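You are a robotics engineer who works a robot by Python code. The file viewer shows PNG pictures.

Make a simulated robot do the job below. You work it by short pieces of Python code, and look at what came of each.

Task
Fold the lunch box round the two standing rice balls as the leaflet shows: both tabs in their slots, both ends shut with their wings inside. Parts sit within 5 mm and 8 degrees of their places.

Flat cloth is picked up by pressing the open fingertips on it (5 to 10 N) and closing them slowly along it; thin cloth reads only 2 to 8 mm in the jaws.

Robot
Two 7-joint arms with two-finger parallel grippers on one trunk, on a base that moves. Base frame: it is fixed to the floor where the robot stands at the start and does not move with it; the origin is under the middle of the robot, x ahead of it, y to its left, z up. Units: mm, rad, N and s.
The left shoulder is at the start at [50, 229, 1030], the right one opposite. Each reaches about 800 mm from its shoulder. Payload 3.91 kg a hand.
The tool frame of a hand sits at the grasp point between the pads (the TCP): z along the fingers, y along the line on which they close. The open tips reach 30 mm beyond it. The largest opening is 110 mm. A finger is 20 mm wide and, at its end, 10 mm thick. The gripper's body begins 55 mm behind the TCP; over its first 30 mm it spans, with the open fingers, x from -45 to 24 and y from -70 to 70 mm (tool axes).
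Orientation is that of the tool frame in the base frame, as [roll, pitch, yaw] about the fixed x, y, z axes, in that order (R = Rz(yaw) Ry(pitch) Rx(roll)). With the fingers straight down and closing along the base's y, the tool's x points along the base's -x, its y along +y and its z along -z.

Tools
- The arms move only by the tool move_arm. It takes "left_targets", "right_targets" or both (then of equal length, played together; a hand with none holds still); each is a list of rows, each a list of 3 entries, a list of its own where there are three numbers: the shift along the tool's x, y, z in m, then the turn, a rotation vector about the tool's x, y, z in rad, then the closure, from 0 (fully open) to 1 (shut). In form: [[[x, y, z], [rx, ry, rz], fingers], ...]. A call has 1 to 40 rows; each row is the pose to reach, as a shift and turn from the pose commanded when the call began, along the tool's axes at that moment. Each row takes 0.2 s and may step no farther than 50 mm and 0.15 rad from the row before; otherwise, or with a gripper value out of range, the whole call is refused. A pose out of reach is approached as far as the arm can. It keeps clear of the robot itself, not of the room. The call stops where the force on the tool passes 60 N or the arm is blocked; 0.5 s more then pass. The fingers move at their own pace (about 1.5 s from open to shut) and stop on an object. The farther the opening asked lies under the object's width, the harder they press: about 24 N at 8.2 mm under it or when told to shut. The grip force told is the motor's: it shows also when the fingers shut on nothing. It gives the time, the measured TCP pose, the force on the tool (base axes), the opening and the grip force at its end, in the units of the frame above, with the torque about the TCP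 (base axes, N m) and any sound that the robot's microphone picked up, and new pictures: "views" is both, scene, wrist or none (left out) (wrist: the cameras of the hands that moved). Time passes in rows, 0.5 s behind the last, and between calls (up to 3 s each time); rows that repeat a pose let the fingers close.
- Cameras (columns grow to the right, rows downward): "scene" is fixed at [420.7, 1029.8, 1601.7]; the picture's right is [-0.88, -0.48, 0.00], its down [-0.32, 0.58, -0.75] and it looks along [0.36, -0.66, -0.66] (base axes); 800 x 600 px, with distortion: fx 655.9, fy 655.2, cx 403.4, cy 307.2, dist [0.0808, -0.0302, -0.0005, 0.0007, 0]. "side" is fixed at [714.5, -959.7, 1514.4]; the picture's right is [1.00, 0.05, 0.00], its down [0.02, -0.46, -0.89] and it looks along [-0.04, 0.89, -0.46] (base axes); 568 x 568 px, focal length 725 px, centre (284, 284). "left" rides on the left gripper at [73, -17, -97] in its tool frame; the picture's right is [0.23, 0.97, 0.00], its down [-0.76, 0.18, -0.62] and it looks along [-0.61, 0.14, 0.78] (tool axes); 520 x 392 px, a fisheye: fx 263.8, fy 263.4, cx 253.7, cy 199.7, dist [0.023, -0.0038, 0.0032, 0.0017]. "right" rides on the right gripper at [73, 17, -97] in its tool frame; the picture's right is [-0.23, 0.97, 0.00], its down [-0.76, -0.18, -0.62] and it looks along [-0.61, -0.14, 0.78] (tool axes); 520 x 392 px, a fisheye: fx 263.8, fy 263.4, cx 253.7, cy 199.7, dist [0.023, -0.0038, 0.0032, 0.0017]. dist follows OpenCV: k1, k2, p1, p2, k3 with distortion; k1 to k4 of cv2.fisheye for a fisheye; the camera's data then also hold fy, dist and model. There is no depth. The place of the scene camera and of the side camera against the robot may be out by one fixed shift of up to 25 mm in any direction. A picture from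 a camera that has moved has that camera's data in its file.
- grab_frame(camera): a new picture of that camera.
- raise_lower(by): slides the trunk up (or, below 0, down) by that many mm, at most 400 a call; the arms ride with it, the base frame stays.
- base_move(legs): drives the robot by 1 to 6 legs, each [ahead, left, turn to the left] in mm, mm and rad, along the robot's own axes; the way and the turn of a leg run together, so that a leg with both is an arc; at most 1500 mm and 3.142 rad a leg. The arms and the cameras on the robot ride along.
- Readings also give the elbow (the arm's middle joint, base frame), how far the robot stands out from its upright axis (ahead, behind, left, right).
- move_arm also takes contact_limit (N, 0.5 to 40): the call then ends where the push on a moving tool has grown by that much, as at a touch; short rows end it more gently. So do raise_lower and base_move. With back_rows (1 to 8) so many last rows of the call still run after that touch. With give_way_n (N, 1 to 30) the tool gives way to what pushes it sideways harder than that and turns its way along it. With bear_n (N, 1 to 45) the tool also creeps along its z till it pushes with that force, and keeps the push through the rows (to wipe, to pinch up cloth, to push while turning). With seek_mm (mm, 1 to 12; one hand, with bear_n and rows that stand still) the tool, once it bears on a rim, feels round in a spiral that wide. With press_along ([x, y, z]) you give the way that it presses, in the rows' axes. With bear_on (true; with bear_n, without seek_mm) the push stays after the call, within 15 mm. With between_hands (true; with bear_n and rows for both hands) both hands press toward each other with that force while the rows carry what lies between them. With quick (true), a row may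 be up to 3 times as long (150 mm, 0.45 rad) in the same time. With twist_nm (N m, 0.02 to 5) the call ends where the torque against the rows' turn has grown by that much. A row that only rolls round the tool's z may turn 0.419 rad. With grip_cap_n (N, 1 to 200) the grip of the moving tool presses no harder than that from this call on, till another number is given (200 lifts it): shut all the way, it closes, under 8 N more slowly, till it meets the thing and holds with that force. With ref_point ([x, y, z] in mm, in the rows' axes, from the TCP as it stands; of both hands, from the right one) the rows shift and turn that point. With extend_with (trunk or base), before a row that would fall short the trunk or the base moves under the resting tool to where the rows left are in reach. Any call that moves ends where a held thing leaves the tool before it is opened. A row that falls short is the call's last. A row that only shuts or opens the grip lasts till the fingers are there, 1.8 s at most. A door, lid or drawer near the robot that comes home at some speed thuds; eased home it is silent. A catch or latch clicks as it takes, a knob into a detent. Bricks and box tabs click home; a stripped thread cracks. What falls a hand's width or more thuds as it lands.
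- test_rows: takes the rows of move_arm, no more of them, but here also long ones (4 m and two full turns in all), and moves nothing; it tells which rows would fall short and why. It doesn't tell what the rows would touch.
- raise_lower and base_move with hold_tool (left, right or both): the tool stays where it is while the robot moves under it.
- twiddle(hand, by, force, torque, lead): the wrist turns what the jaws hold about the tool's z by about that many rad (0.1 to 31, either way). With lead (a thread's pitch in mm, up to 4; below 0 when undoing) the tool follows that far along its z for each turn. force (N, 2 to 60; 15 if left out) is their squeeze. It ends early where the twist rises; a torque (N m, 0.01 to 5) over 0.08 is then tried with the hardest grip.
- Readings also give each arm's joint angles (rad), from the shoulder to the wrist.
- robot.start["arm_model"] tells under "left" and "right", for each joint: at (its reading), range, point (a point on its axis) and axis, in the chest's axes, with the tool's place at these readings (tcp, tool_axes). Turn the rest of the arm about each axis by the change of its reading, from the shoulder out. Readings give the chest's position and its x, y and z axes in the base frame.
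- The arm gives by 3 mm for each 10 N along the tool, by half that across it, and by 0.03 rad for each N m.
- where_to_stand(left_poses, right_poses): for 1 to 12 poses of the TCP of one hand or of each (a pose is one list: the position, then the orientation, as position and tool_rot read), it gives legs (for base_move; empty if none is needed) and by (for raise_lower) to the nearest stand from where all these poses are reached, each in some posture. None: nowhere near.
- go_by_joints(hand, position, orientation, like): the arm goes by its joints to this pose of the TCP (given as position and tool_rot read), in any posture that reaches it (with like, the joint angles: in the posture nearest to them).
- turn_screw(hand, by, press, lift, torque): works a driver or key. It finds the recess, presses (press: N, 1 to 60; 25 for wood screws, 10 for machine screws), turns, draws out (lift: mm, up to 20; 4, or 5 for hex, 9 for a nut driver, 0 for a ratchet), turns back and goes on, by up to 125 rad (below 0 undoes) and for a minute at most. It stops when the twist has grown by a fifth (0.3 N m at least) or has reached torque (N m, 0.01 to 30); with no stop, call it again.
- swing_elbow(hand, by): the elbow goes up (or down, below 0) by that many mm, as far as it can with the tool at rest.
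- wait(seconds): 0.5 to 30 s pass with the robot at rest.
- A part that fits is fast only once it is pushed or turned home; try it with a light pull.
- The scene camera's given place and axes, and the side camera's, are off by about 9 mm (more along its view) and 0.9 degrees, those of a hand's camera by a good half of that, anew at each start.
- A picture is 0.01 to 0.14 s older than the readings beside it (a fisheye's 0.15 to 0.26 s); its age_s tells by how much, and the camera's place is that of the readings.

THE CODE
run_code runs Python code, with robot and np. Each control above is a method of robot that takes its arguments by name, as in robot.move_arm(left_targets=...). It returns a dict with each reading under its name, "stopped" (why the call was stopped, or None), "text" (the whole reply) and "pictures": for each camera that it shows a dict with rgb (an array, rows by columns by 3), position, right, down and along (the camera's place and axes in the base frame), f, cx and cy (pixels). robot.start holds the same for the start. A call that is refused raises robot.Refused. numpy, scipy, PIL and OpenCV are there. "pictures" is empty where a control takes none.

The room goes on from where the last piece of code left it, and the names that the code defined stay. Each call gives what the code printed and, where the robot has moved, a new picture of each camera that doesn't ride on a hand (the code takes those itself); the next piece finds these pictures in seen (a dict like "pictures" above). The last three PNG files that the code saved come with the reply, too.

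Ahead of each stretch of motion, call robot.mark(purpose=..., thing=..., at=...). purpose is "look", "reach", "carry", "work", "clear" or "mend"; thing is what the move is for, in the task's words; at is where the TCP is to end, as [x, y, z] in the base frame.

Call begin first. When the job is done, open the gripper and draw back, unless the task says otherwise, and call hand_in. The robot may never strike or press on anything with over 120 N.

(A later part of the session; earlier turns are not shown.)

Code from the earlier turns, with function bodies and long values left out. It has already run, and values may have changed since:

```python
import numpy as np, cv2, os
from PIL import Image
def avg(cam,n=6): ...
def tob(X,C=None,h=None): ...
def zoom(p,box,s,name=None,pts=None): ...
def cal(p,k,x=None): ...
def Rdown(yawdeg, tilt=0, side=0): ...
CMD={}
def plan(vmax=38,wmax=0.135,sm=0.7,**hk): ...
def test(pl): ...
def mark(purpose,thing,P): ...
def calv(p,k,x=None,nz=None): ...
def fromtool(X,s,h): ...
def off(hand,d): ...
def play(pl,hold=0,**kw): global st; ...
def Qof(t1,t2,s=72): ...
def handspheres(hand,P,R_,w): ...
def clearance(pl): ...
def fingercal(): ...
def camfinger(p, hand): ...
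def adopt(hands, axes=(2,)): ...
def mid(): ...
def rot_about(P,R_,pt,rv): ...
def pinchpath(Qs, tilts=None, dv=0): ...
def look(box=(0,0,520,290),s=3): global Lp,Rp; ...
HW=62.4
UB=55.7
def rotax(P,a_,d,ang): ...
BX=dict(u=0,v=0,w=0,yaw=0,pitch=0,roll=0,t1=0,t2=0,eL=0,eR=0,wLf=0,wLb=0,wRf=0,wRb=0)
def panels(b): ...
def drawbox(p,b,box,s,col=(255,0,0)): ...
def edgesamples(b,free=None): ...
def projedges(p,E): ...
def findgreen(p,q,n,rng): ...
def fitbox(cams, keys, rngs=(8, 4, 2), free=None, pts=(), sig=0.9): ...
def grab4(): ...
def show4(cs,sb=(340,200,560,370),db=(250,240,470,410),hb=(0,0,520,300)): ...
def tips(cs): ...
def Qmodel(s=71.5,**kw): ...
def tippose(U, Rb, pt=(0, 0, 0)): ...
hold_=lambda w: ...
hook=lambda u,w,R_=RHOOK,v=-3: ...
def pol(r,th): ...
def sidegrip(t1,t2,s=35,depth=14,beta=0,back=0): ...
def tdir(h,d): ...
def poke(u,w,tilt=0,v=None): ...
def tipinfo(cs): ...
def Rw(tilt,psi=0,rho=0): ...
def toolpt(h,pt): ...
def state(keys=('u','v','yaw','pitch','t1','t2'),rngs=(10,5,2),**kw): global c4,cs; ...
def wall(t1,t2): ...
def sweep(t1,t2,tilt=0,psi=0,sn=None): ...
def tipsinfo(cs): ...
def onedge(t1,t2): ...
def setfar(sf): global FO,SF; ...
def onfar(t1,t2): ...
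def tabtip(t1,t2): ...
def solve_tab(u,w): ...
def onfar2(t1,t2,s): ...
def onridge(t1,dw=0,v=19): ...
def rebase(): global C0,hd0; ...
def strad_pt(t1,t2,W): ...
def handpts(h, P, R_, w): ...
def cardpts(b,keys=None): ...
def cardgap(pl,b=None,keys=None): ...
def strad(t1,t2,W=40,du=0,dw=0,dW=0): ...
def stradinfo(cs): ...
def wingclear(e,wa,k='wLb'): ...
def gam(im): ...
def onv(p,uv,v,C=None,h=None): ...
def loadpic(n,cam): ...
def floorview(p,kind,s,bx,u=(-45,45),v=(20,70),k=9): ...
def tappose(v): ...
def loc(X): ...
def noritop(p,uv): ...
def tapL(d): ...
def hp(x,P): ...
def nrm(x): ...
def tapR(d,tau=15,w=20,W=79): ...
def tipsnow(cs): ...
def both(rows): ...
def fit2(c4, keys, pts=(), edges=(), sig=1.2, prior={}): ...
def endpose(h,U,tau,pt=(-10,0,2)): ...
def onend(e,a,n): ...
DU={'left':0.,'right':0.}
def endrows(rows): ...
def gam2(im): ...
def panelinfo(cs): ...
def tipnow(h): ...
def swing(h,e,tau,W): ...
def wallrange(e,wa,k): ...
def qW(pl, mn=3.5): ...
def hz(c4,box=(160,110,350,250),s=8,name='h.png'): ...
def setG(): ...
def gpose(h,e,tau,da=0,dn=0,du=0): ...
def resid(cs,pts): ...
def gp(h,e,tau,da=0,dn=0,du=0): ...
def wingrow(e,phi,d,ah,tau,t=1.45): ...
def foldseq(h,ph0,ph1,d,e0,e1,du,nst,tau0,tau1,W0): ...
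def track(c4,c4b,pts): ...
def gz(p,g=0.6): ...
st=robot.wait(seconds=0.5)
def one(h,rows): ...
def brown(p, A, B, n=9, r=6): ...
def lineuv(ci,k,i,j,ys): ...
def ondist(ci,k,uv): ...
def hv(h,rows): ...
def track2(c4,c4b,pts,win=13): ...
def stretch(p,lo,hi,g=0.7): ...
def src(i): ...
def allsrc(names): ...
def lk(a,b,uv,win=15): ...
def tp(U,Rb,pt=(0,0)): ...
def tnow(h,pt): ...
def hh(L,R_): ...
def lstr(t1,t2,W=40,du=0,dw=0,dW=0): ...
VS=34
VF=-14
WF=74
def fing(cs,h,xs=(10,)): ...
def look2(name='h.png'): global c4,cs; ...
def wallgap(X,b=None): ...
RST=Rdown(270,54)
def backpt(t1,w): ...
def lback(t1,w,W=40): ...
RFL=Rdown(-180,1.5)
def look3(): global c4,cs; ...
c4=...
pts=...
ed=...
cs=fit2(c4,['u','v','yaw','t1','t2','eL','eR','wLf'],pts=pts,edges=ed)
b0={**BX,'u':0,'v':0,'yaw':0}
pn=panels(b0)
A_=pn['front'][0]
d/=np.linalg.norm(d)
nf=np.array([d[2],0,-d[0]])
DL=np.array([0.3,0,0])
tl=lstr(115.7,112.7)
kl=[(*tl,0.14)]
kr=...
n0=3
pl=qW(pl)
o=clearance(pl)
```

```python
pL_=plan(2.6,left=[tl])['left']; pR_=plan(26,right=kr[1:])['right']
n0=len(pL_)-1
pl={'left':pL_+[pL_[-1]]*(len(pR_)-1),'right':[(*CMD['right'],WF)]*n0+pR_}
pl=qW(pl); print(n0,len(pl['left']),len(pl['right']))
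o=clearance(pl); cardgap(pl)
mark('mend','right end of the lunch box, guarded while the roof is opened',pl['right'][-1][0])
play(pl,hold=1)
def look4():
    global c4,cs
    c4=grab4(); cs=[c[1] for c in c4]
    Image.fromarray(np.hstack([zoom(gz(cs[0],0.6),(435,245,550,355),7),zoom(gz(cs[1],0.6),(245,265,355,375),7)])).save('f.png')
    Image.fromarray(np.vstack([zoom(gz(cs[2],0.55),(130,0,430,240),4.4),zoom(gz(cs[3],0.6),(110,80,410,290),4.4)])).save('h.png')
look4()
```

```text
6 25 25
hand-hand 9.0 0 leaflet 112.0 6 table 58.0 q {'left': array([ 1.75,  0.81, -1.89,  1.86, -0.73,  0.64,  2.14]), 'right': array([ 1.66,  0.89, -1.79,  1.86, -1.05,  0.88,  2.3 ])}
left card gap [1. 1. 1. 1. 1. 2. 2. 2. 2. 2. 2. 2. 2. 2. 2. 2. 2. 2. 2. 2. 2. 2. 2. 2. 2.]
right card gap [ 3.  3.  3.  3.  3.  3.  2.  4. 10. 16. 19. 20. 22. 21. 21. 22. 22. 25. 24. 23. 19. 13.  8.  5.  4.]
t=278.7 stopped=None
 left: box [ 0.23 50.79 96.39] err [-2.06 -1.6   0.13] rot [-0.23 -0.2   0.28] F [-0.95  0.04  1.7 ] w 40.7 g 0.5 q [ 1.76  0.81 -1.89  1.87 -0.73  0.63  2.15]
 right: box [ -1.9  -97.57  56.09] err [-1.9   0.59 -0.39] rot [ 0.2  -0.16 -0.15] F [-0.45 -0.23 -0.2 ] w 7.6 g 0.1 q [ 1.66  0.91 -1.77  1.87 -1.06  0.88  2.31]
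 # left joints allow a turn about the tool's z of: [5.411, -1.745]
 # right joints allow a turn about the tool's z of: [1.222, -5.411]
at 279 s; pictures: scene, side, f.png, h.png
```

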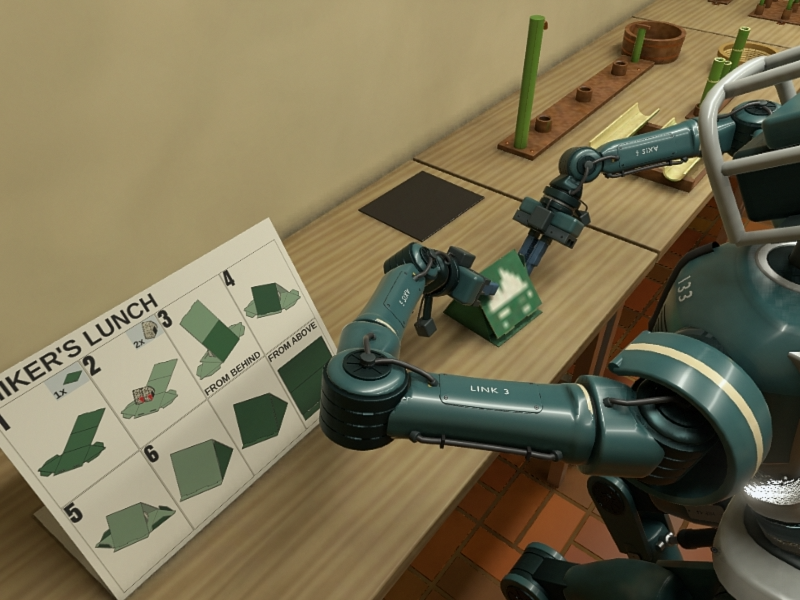

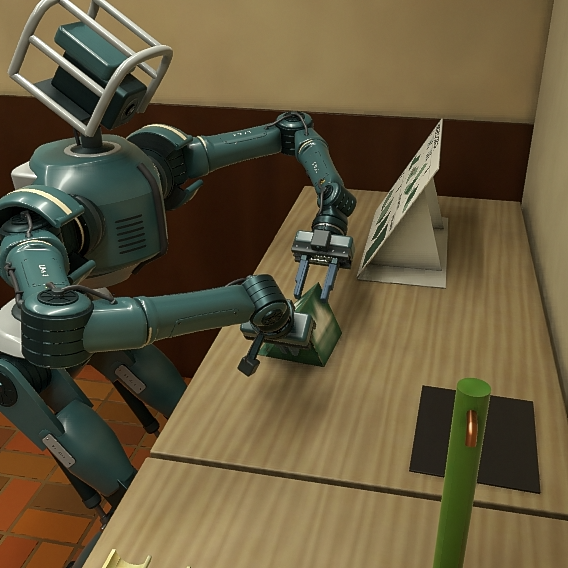

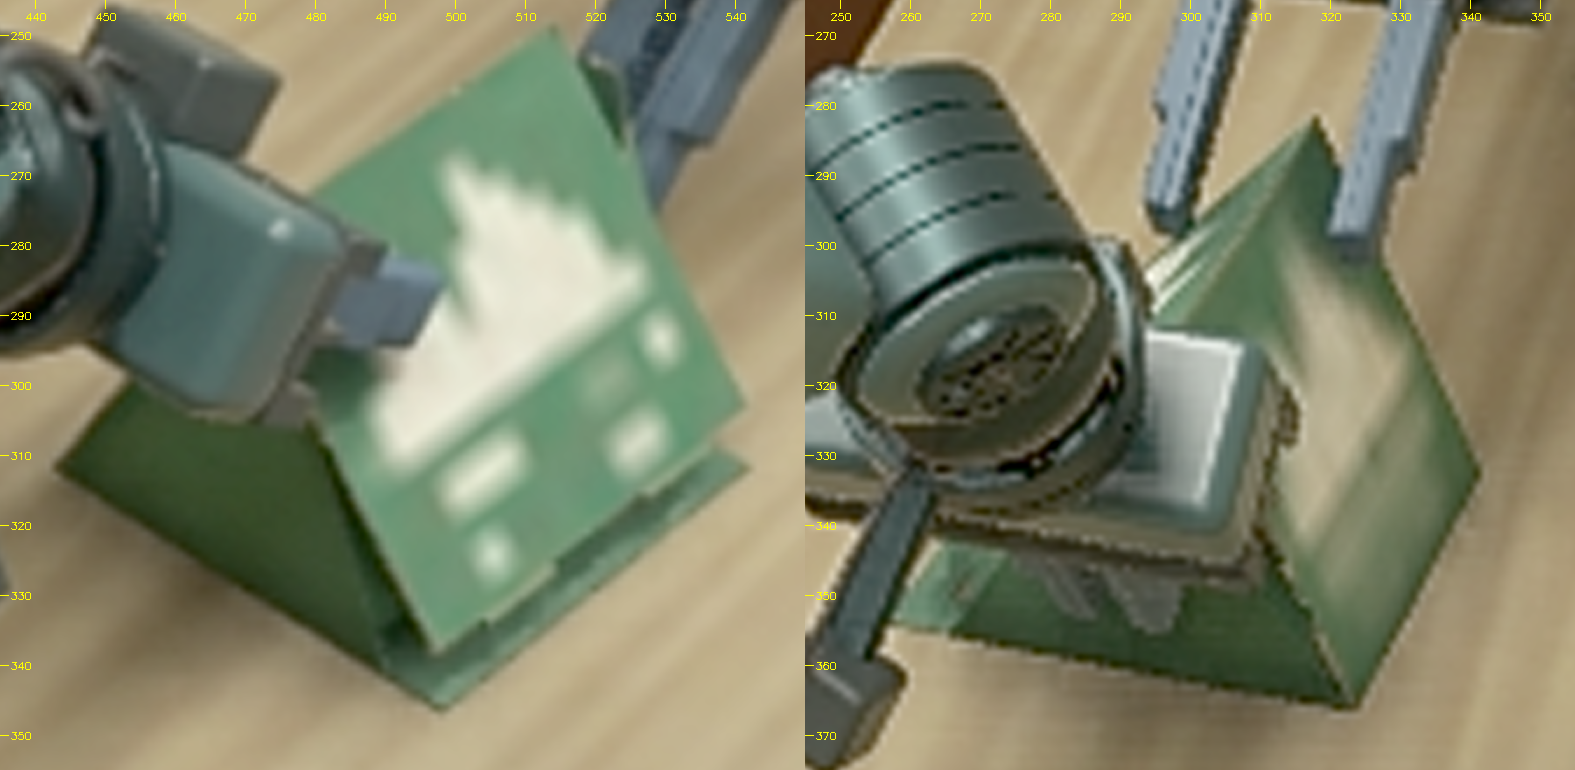

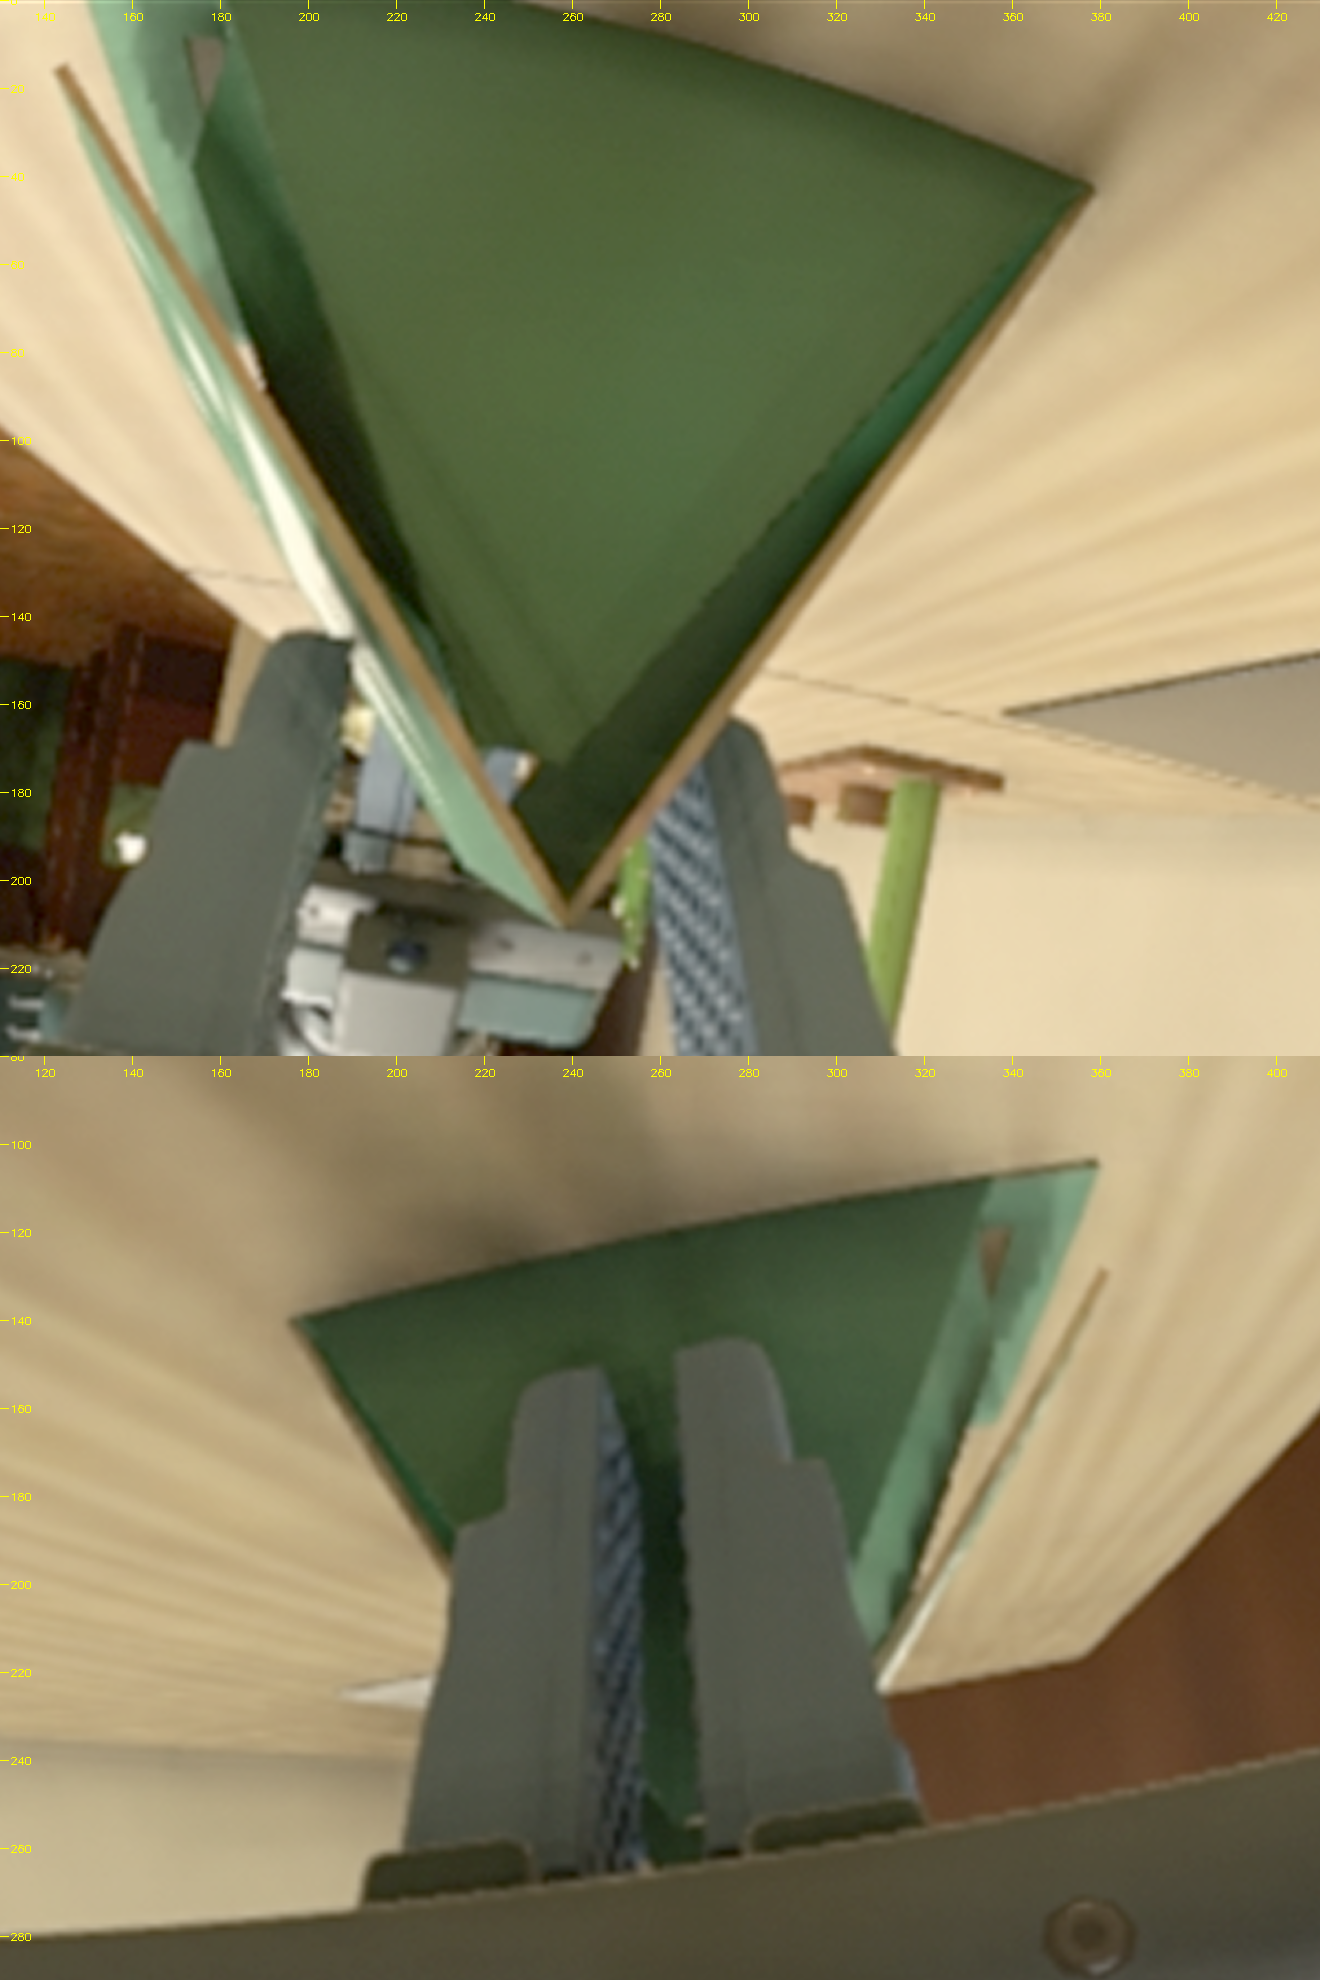

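```python
pts=[(0,'base',0,(497.8,346.3)),(0,'base',1,(442.7,311.7)),(0,'base',3,(541.7,311.7)),(0,'front',1,(497.2,338.6)),(0,'front',10,(541.5,303)),(0,'back',2,(514,249)),(0,'endR',3,(523,256)),
 (1,'base',1,(341.8,332.3)),(1,'base',2,(323.3,366)),(1,'back',1,(317.8,282)),
 (2,'base',1,(378.5,42.5)),(2,'back',1,(258.7,208)),(2,'front',1,(143.3,14.8)),(2,'wLf',1,(173.6,38)),(2,'endL',4,(256.5,173)),
 (3,'base',2,(175.7,140)),(3,'base',3,(359.5,103.8)),(3,'front',10,(361,128.5))]
ed=[(2,'endL',3,4,(246,170.3)),(2,'endL',5,6,(282,141)),(2,'endL',1,2,(202,66)),(2,'endL',1,2,(222,127)),(3,'front',10,11,(313,216))]
cs=fit2(c4,['u','v','yaw','t1','t2','eL','eR','wLf'],pts=pts,edges=ed); resid(cs,pts)
fing(cs,'left'); panelinfo(cs)
def gaps():
    b0={**BX,'u':0,'v':0,'yaw':0}; pn=panels(b0); print('ridge',pn['front'][0],'foot',pn['front'][1],'tab',pn['front'][3],'endL tip',pn['endL'][3])
    A_=pn['front'][0]; d=(pn['front'][1]-A_); d/=np.linalg.norm(d); nf=np.array([d[2],0,-d[0]]); print('gap endL',(A_-pn['endL'][[1,2,3]])@nf-0.75,'wing',(A_-pn['wLf'])@nf-1.5)
gaps()
def wingmin(t1,t2,e,k):
    b0={**BX,'u':0,'v':0,'yaw':0,'t1':t1,'t2':t2,'eL':e}
    for wa in np.arange(30,125,1.):
        pn=panels({**b0,k:wa}); P=pn[k]; Q=np.vstack([P[i]+(P[(i+1)%4]-P[i])*np.linspace(0,1,30)[:,None] for i in range(3)]); Q=Q[Q[:,1]<HW+0.5]
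        if len(Q)==0: return -1
        A_=pn['front'][0]
        if k=='wLf': d=(pn['front'][1]-A_); d/=np.linalg.norm(d); n=np.array([d[2],0,-d[0]])
        else: a=np.radians(t1); n=np.array([np.sin(a),0,-np.cos(a)])
        if ((A_-Q)@n-1.2).min()>0: return wa
for t in ((120,120),(116,112),(113,108),(110,106),(110,102),(107,102)):
    b0={**BX,'u':0,'v':0,'yaw':0,'t1':t[0],'t2':t[1],'eL':92}; pn=panels(b0); A_=pn['front'][0]; d=(pn['front'][1]-A_); d/=np.linalg.norm(d)
    print(t,[(e,wingmin(*t,e,'wLf'),wingmin(*t,e,'wLb')) for e in (104,95,85,75,65)],'tipgap',((A_-pn['endL'][3])@[d[2],0,-d[0]]-0.75).round(1))
```

```text
rms 0.49 {'u': (-0.0, 0.4), 'v': (-0.4, 0.5), 'yaw': (-0.0, 0.2), 't1': (116.2, 0.2), 't2': (112.4, 0.2), 'eL': (99.6, 1.8), 'eR': (81.0, 1.2), 'wLf': (60.6, 1.5)} [-0.02  0.54  1.32  1.67  0.79  0.82]
[(0, 'base', 0, [0.4, 0.8]), (0, 'base', 1, [-0.2, 0.4]), (0, 'base', 3, [0.6, -0.1]), (0, 'front', 1, [-0.0, -0.0]), (0, 'front', 10, [0.1, 0.4]), (0, 'back', 2, [-0.3, -0.4]), (0, 'endR', 3, [-0.2, -0.5]), (1, 'base', 1, [-0.3, 0.1]), (1, 'base', 2, [0.4, 0.6]), (1, 'back', 1, [0.3, 0.0]), (2, 'base', 1, [-0.7, 0.6]), (2, 'back', 1, [0.0, 0.1]), (2, 'front', 1, [-0.2, 0.1]), (2, 'wLf', 1, [-0.1, -0.7]), (2, 'endL', 4, [0.1, -0.6]), (3, 'base', 2, [0.1, 0.4]), (3, 'base', 3, [0.5, 0.5]), (3, 'front', 10, [0.2, -0.4])]
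left 10 cam [-18.9  34.1  72.8] read [-20.   32.7  72.6] cmd [-18.1  34.4  72.5]
left 10 cam [21.8 34.  73.1] read [20.7 32.7 72.9] cmd [22.6 34.4 72.5]
left cam [ 1.3  22.35 89.2 ] a 93.9 n 24.8
left read [ 0.29 21.02 88.95] a 93.8 n 26.2
left cmd [ 2.28 22.66 88.71] a 93.3 n 24.6
right cam [  0.13 -70.01  41.65] a 41.6 n -1.1
right read [ -1.8  -70.17  41.61] a 41.6 n -1.3
right cmd [  0.03 -70.8   41.92] a 42.0 n -1.9
ridge [  6.9  62.4 100. ] foot [-65.66  62.4   17.72] tab [-66.98  43.5   16.22] endL tip [-5.1  48.38 84.08]
gap endL [17.54  3.47  0.78] wing [16.79  8.2  -0.38  2.72]
(120, 120) [(104, np.float64(82.0), np.float64(80.0)), (95, np.float64(87.0), np.float64(85.0)), (85, np.float64(92.0), np.float64(90.0)), (75, np.float64(96.0), np.float64(94.0)), (65, -1, -1)] tipgap 0.2
(116, 112) [(104, np.float64(55.0), np.float64(77.0)), (95, np.float64(64.0), np.float64(82.0)), (85, np.float64(71.0), np.float64(86.0)), (75, np.float64(74.0), np.float64(90.0)), (65, -1, -1)] tipgap 0.1
(113, 108) [(104, np.float64(34.0), np.float64(75.0)), (95, np.float64(45.0), np.float64(79.0)), (85, np.float64(53.0), np.float64(83.0)), (75, np.float64(30.0), np.float64(86.0)), (65, -1, -1)] tipgap 0.8
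(110, 106) [(104, np.float64(30.0), np.float64(73.0)), (95, np.float64(30.0), np.float64(76.0)), (85, np.float64(33.0), np.float64(80.0)), (75, np.float64(30.0), np.float64(82.0)), (65, -1, -1)] tipgap 1.5
(110, 102) [(104, np.float64(30.0), np.float64(73.0)), (95, np.float64(30.0), np.float64(76.0)), (85, np.float64(30.0), np.float64(80.0)), (75, np.float64(30.0), np.float64(82.0)), (65, -1, -1)] tipgap 3.6
(107, 102) [(104, np.float64(30.0), np.float64(70.0)), (95, np.float64(30.0), np.float64(73.0)), (85, np.float64(30.0), np.float64(76.0)), (75, np.float64(30.0), np.float64(79.0)), (65, -1, -1)] tipgap 4.1
at 279 s; pictures: none, as the robot has not moved
```

```python
BX.update(u=0.,yaw=0.)
DL=np.array([0.9,0,-0.3])
tl=lstr(115.7,109.3); print(tob(tl[0])-tob(CMD['left'][0]))
pl=plan(1.0,left=[tl])
mark('mend','roof of the lunch box, opened a little so the left end springs back',tl[0])
play(pl,hold=3)
look4()
```

```text
[-0.43 -0.    1.85]
t=280.5 stopped=None
 left: box [ 0.4  51.26 96.89] err [-1.45 -1.13 -1.22] rot [-0.26 -0.2   0.21] F [-1.58  0.8   1.8 ] w 39.9 g 0.1 q [ 1.76  0.81 -1.89  1.87 -0.73  0.64  2.15]
 # left_mean force: [-0.07, 0.87, 1.23]
 # right_mean force: [-0.18, -0.35, 0.15]
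 # left joints allow a turn about the tool's z of: [5.411, -1.745]
at 281 s; pictures: scene, side, f.png, h.png
```

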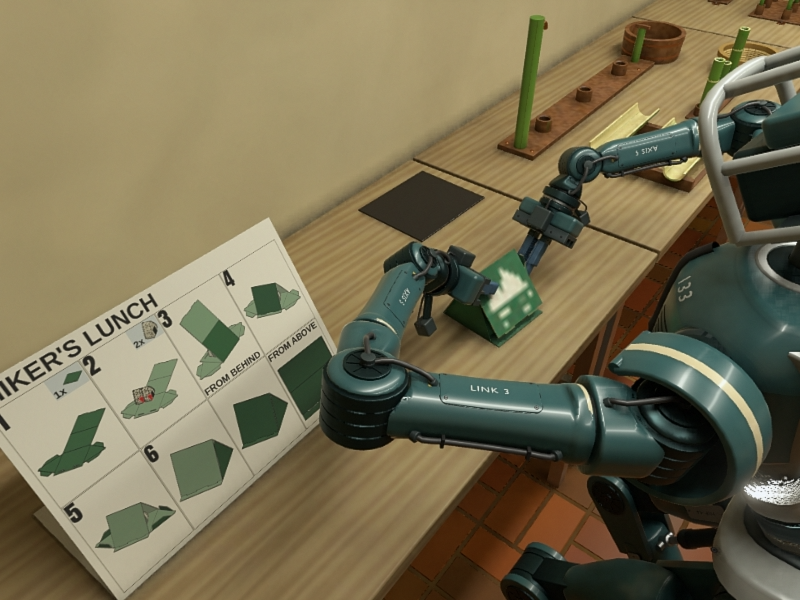

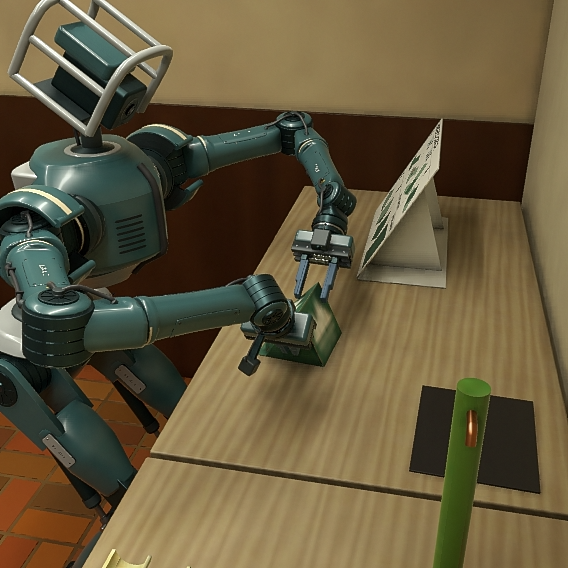

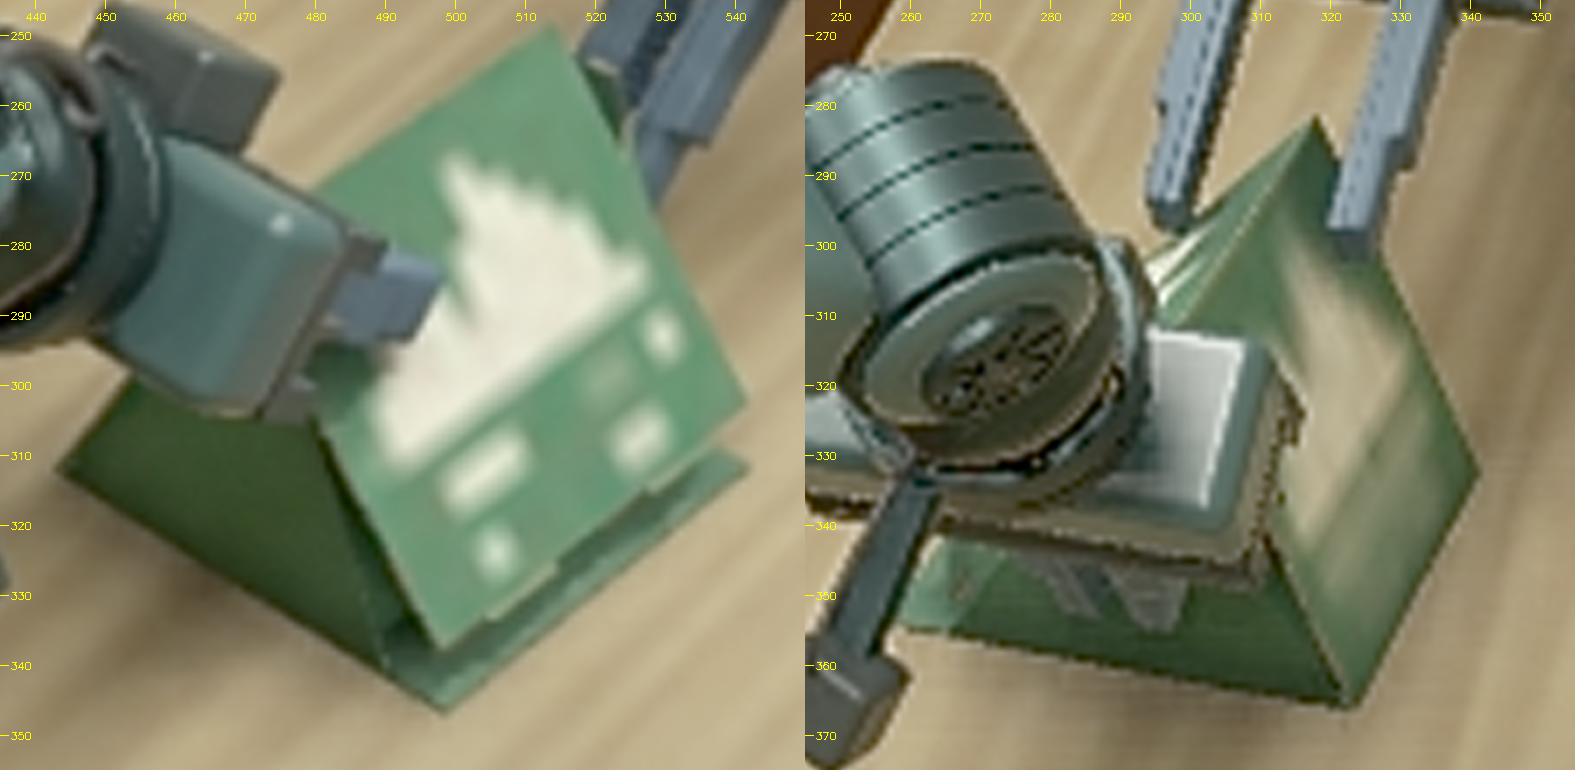

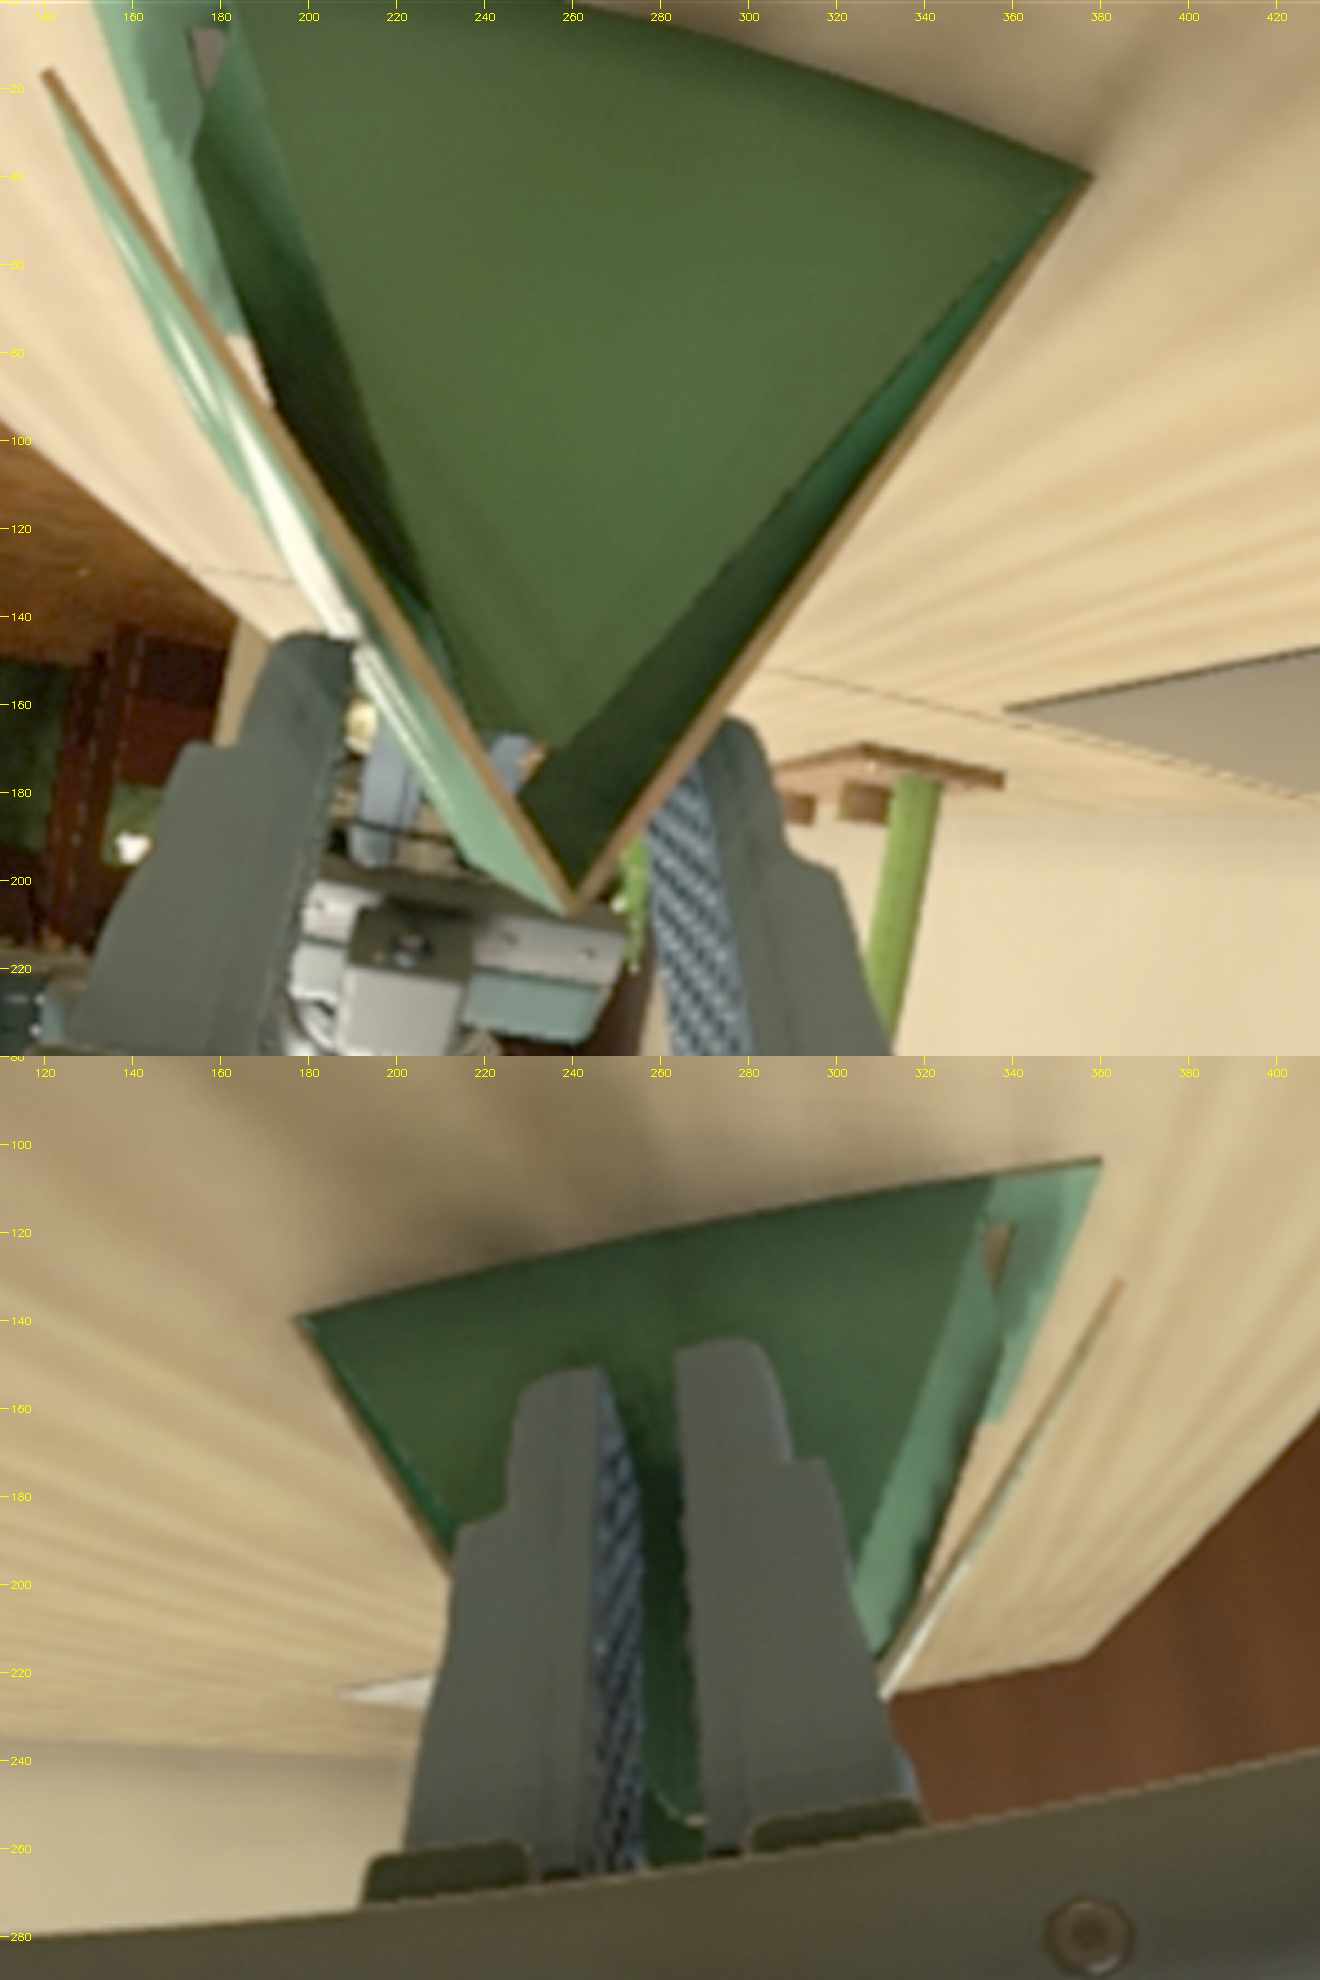

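```python
c4p=c4
tl=lstr(114,106.5); print(tob(tl[0])-tob(CMD['left'][0]))
pl=plan(1.3,left=[tl])
play(pl,hold=3)
look4()
```

```text
[ 1.06 -0.    3.58]
t=282.4 stopped=None
 left: box [  0.64  51.53 101.59] err [-2.27 -0.86 -0.1 ] rot [-0.19 -0.32  0.34] F [-0.06 -1.26  0.8 ] w 40.0 g 0.8 q [ 1.77  0.81 -1.88  1.87 -0.73  0.64  2.15]
 # left_mean force: [-0.38, -1.02, 1.04]
 # right_mean force: [-0.2, -0.02, 0.25]
 # left joints allow a turn about the tool's z of: [5.411, -1.745]
at 282 s; pictures: scene, side, f.png, h.png
```

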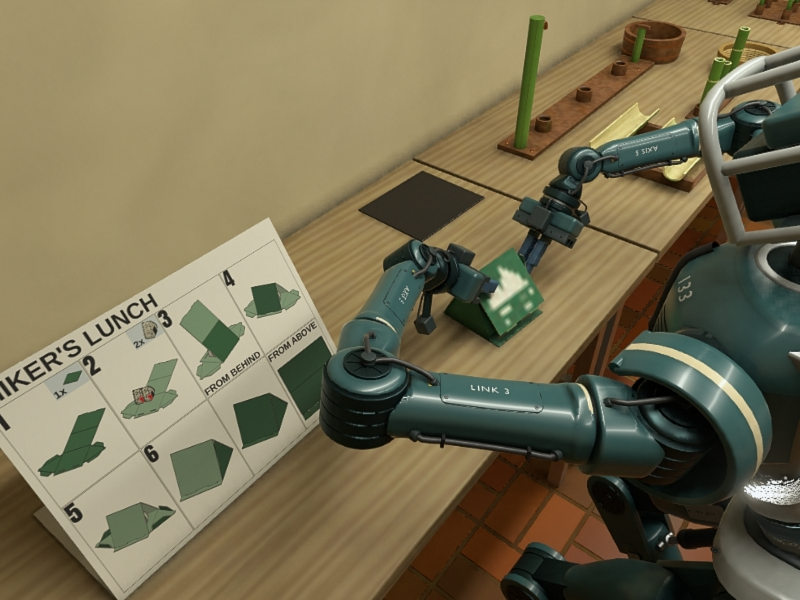

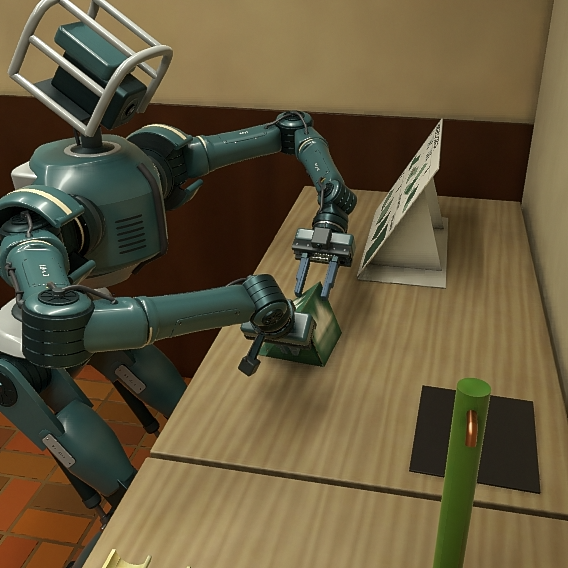

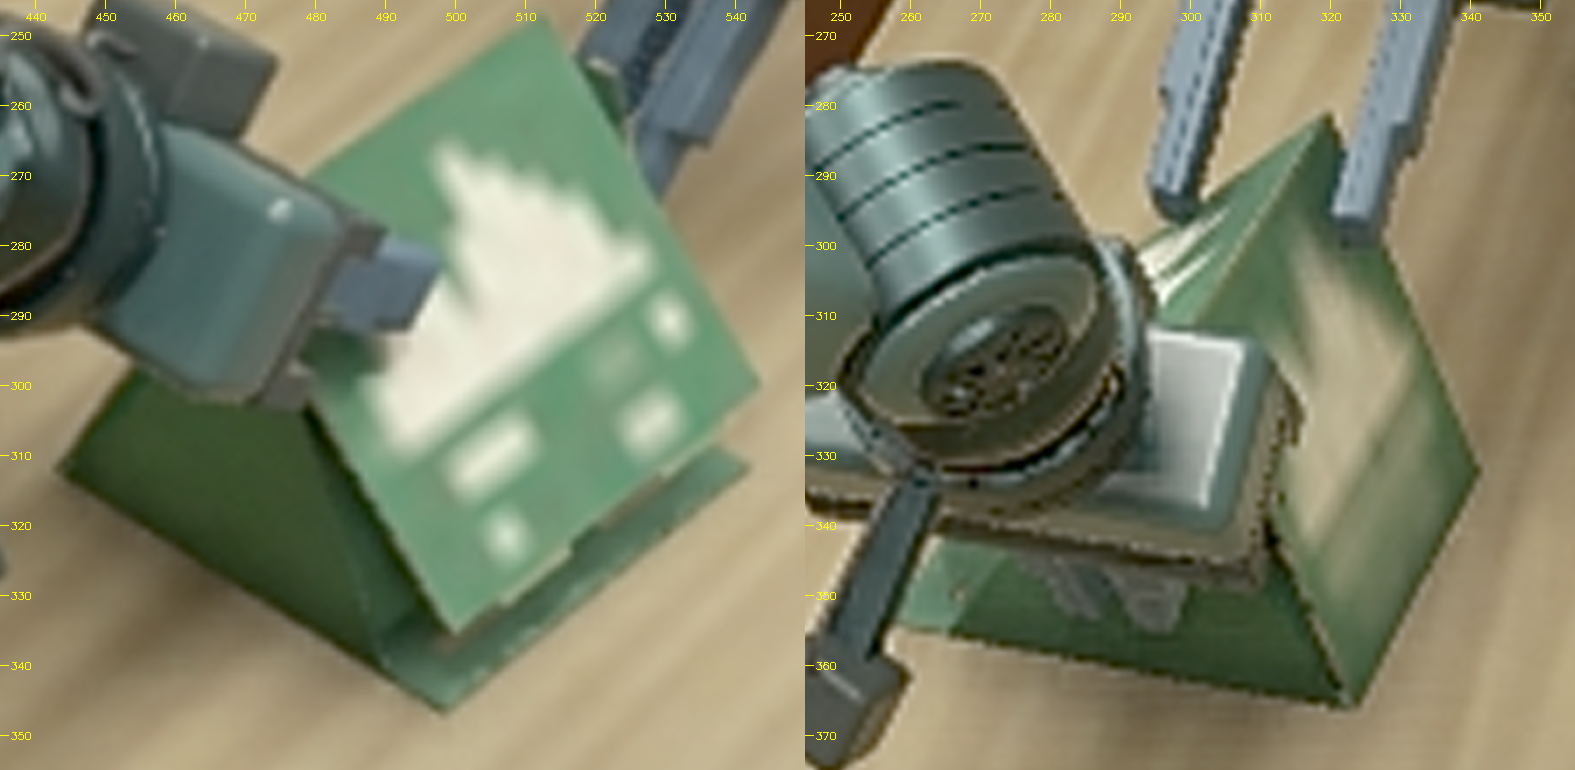

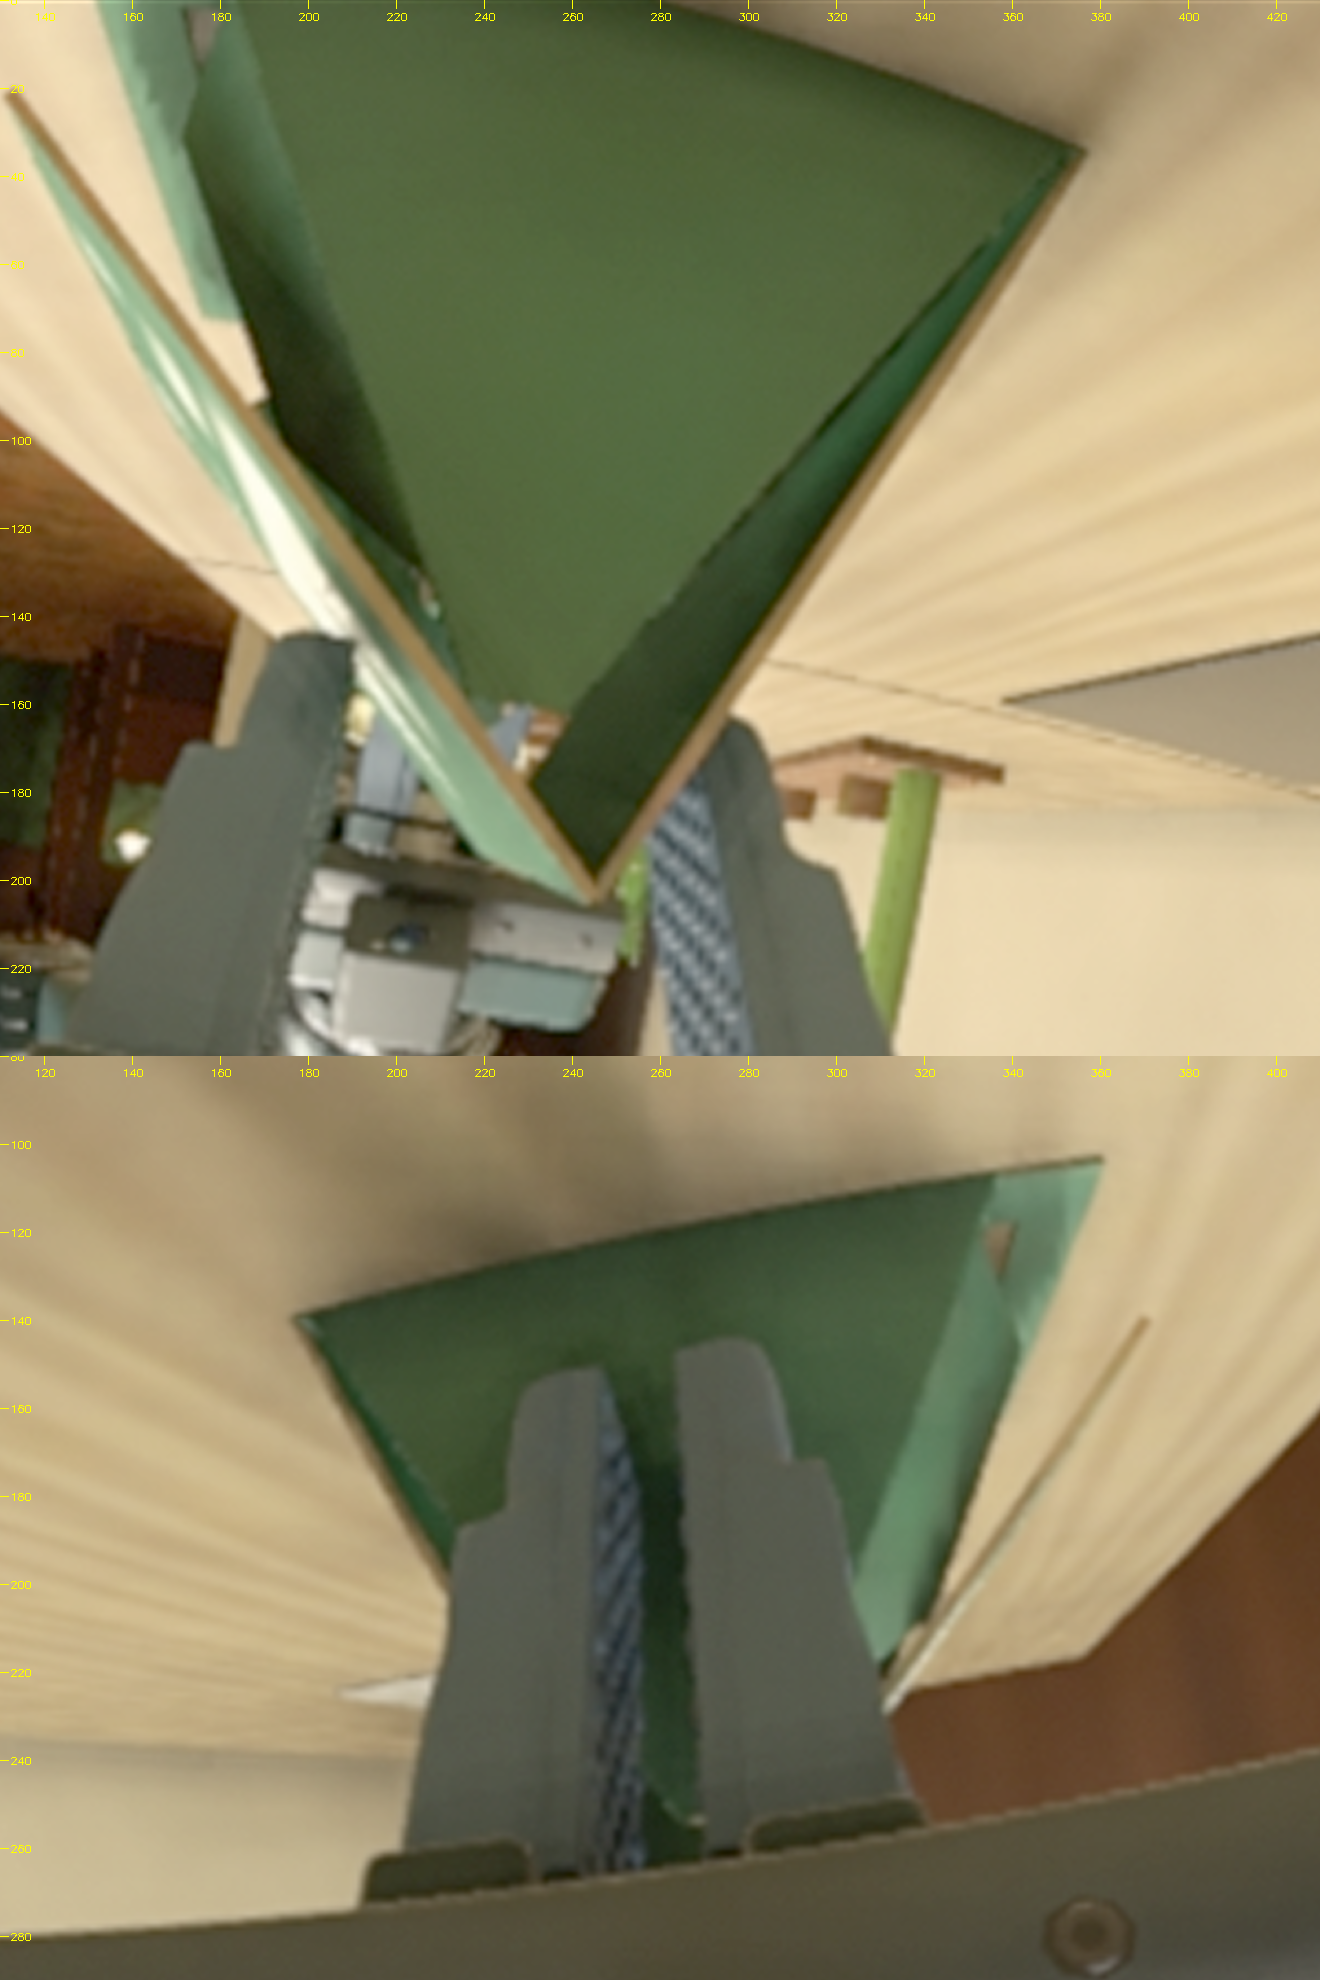

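```python
pts=[(0,'base',0,(498.2,346.6)),(0,'base',1,(442.9,311.9)),(0,'base',3,(541.9,311.7)),(0,'front',1,(499.6,335.6)),(0,'front',10,(543.3,299.6)),(0,'back',2,(512,247)),(0,'endR',3,(523,256)),
 (1,'base',1,(341.6,332.1)),(1,'base',2,(323.3,366)),(1,'back',1,(319.6,281.5)),
 (2,'base',1,(376.6,34.2)),(2,'back',1,(265.3,203.3)),(2,'front',1,(131.6,20.3)),(2,'wLf',1,(171,31.5)),(2,'endL',4,(257.5,163)),(2,'wLf',2,(191,90.5)),(2,'endL',2,(226,129.5)),
 (3,'base',2,(176,139.5)),(3,'base',3,(360.5,103)),(3,'front',10,(370.3,139.5)),(3,'wRf',1,(341.8,145)),(3,'wRf',2,(321,209))]
ed=[(2,'endL',3,4,(246,160)),(2,'endL',5,6,(290,126)),(2,'endL',5,6,(330,81.5)),(2,'endL',1,2,(200,55)),(2,'endL',1,2,(218,107))]
cs=fit2(c4,['u','v','yaw','t1','t2','eL','eR','wLf','wRf'],pts=pts,edges=ed); resid(cs,pts)
fing(cs,'left'); gaps()
Image.fromarray(np.vstack([zoom(stretch(cs[2],0,60),(125,0,400,215),4.6),drawbox(stretch(cs[2],0,60),BX,(125,0,400,215),4.6)])).save('h.png')
Image.fromarray(np.hstack([zoom(stretch(cs[0],0,90),(435,285,510,352),10),drawbox(stretch(cs[0],0,90),BX,(435,285,510,352),10)])).save('f.png')
```

```text
rms 1.38 {'u': (-0.4, 0.4), 'v': (-0.3, 0.5), 'yaw': (0.3, 0.2), 't1': (113.7, 0.1), 't2': (109.7, 0.2), 'eL': (89.7, 1.3), 'eR': (81.4, 1.5), 'wLf': (60.9, 2.3), 'wRf': (60.7, 1.4)} [0.05 0.74 3.   0.68 0.15 0.55]
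[(0, 'base', 0, [0.5, 0.6]), (0, 'base', 1, [-0.3, 0.5]), (0, 'base', 3, [0.5, -0.2]), (0, 'front', 1, [-0.1, 0.1]), (0, 'front', 10, [0.4, 0.6]), (0, 'back', 2, [-0.3, -0.3]), (0, 'endR', 3, [-0.5, -0.4]), (1, 'base', 1, [-0.4, 0.2]), (1, 'base', 2, [0.5, 0.5]), (1, 'back', 1, [0.5, -0.2]), (2, 'base', 1, [-0.1, 0.5]), (2, 'back', 1, [-0.2, 0.4]), (2, 'front', 1, [-0.3, 0.0]), (2, 'wLf', 1, [-0.8, -0.5]), (2, 'endL', 4, [1.0, -0.6]), (2, 'wLf', 2, [1.5, 10.9]), (2, 'endL', 2, [0.1, 0.6]), (3, 'base', 2, [-0.1, 0.3]), (3, 'base', 3, [0.4, 0.0]), (3, 'front', 10, [-0.2, -0.2]), (3, 'wRf', 1, [-0.2, 1.2]), (3, 'wRf', 2, [0.3, -2.0])]
left 10 cam [-16.7  33.1  77.4] read [-18.6  33.5  77.8] cmd [-16.5  34.4  78. ]
left 10 cam [23.3 32.8 77.5] read [21.4 33.2 78.1] cmd [23.5 34.2 78. ]
ridge [ 11.26  62.4  102.03] foot [-68.43  62.4   26.64] tab [-69.89  43.5   25.27] endL tip [-5.1  62.86 85.25]
gap endL [25.1   4.06  0.2 ] wing [24.35 13.51  0.68  3.31]
at 282 s; pictures: h.png, f.png
```

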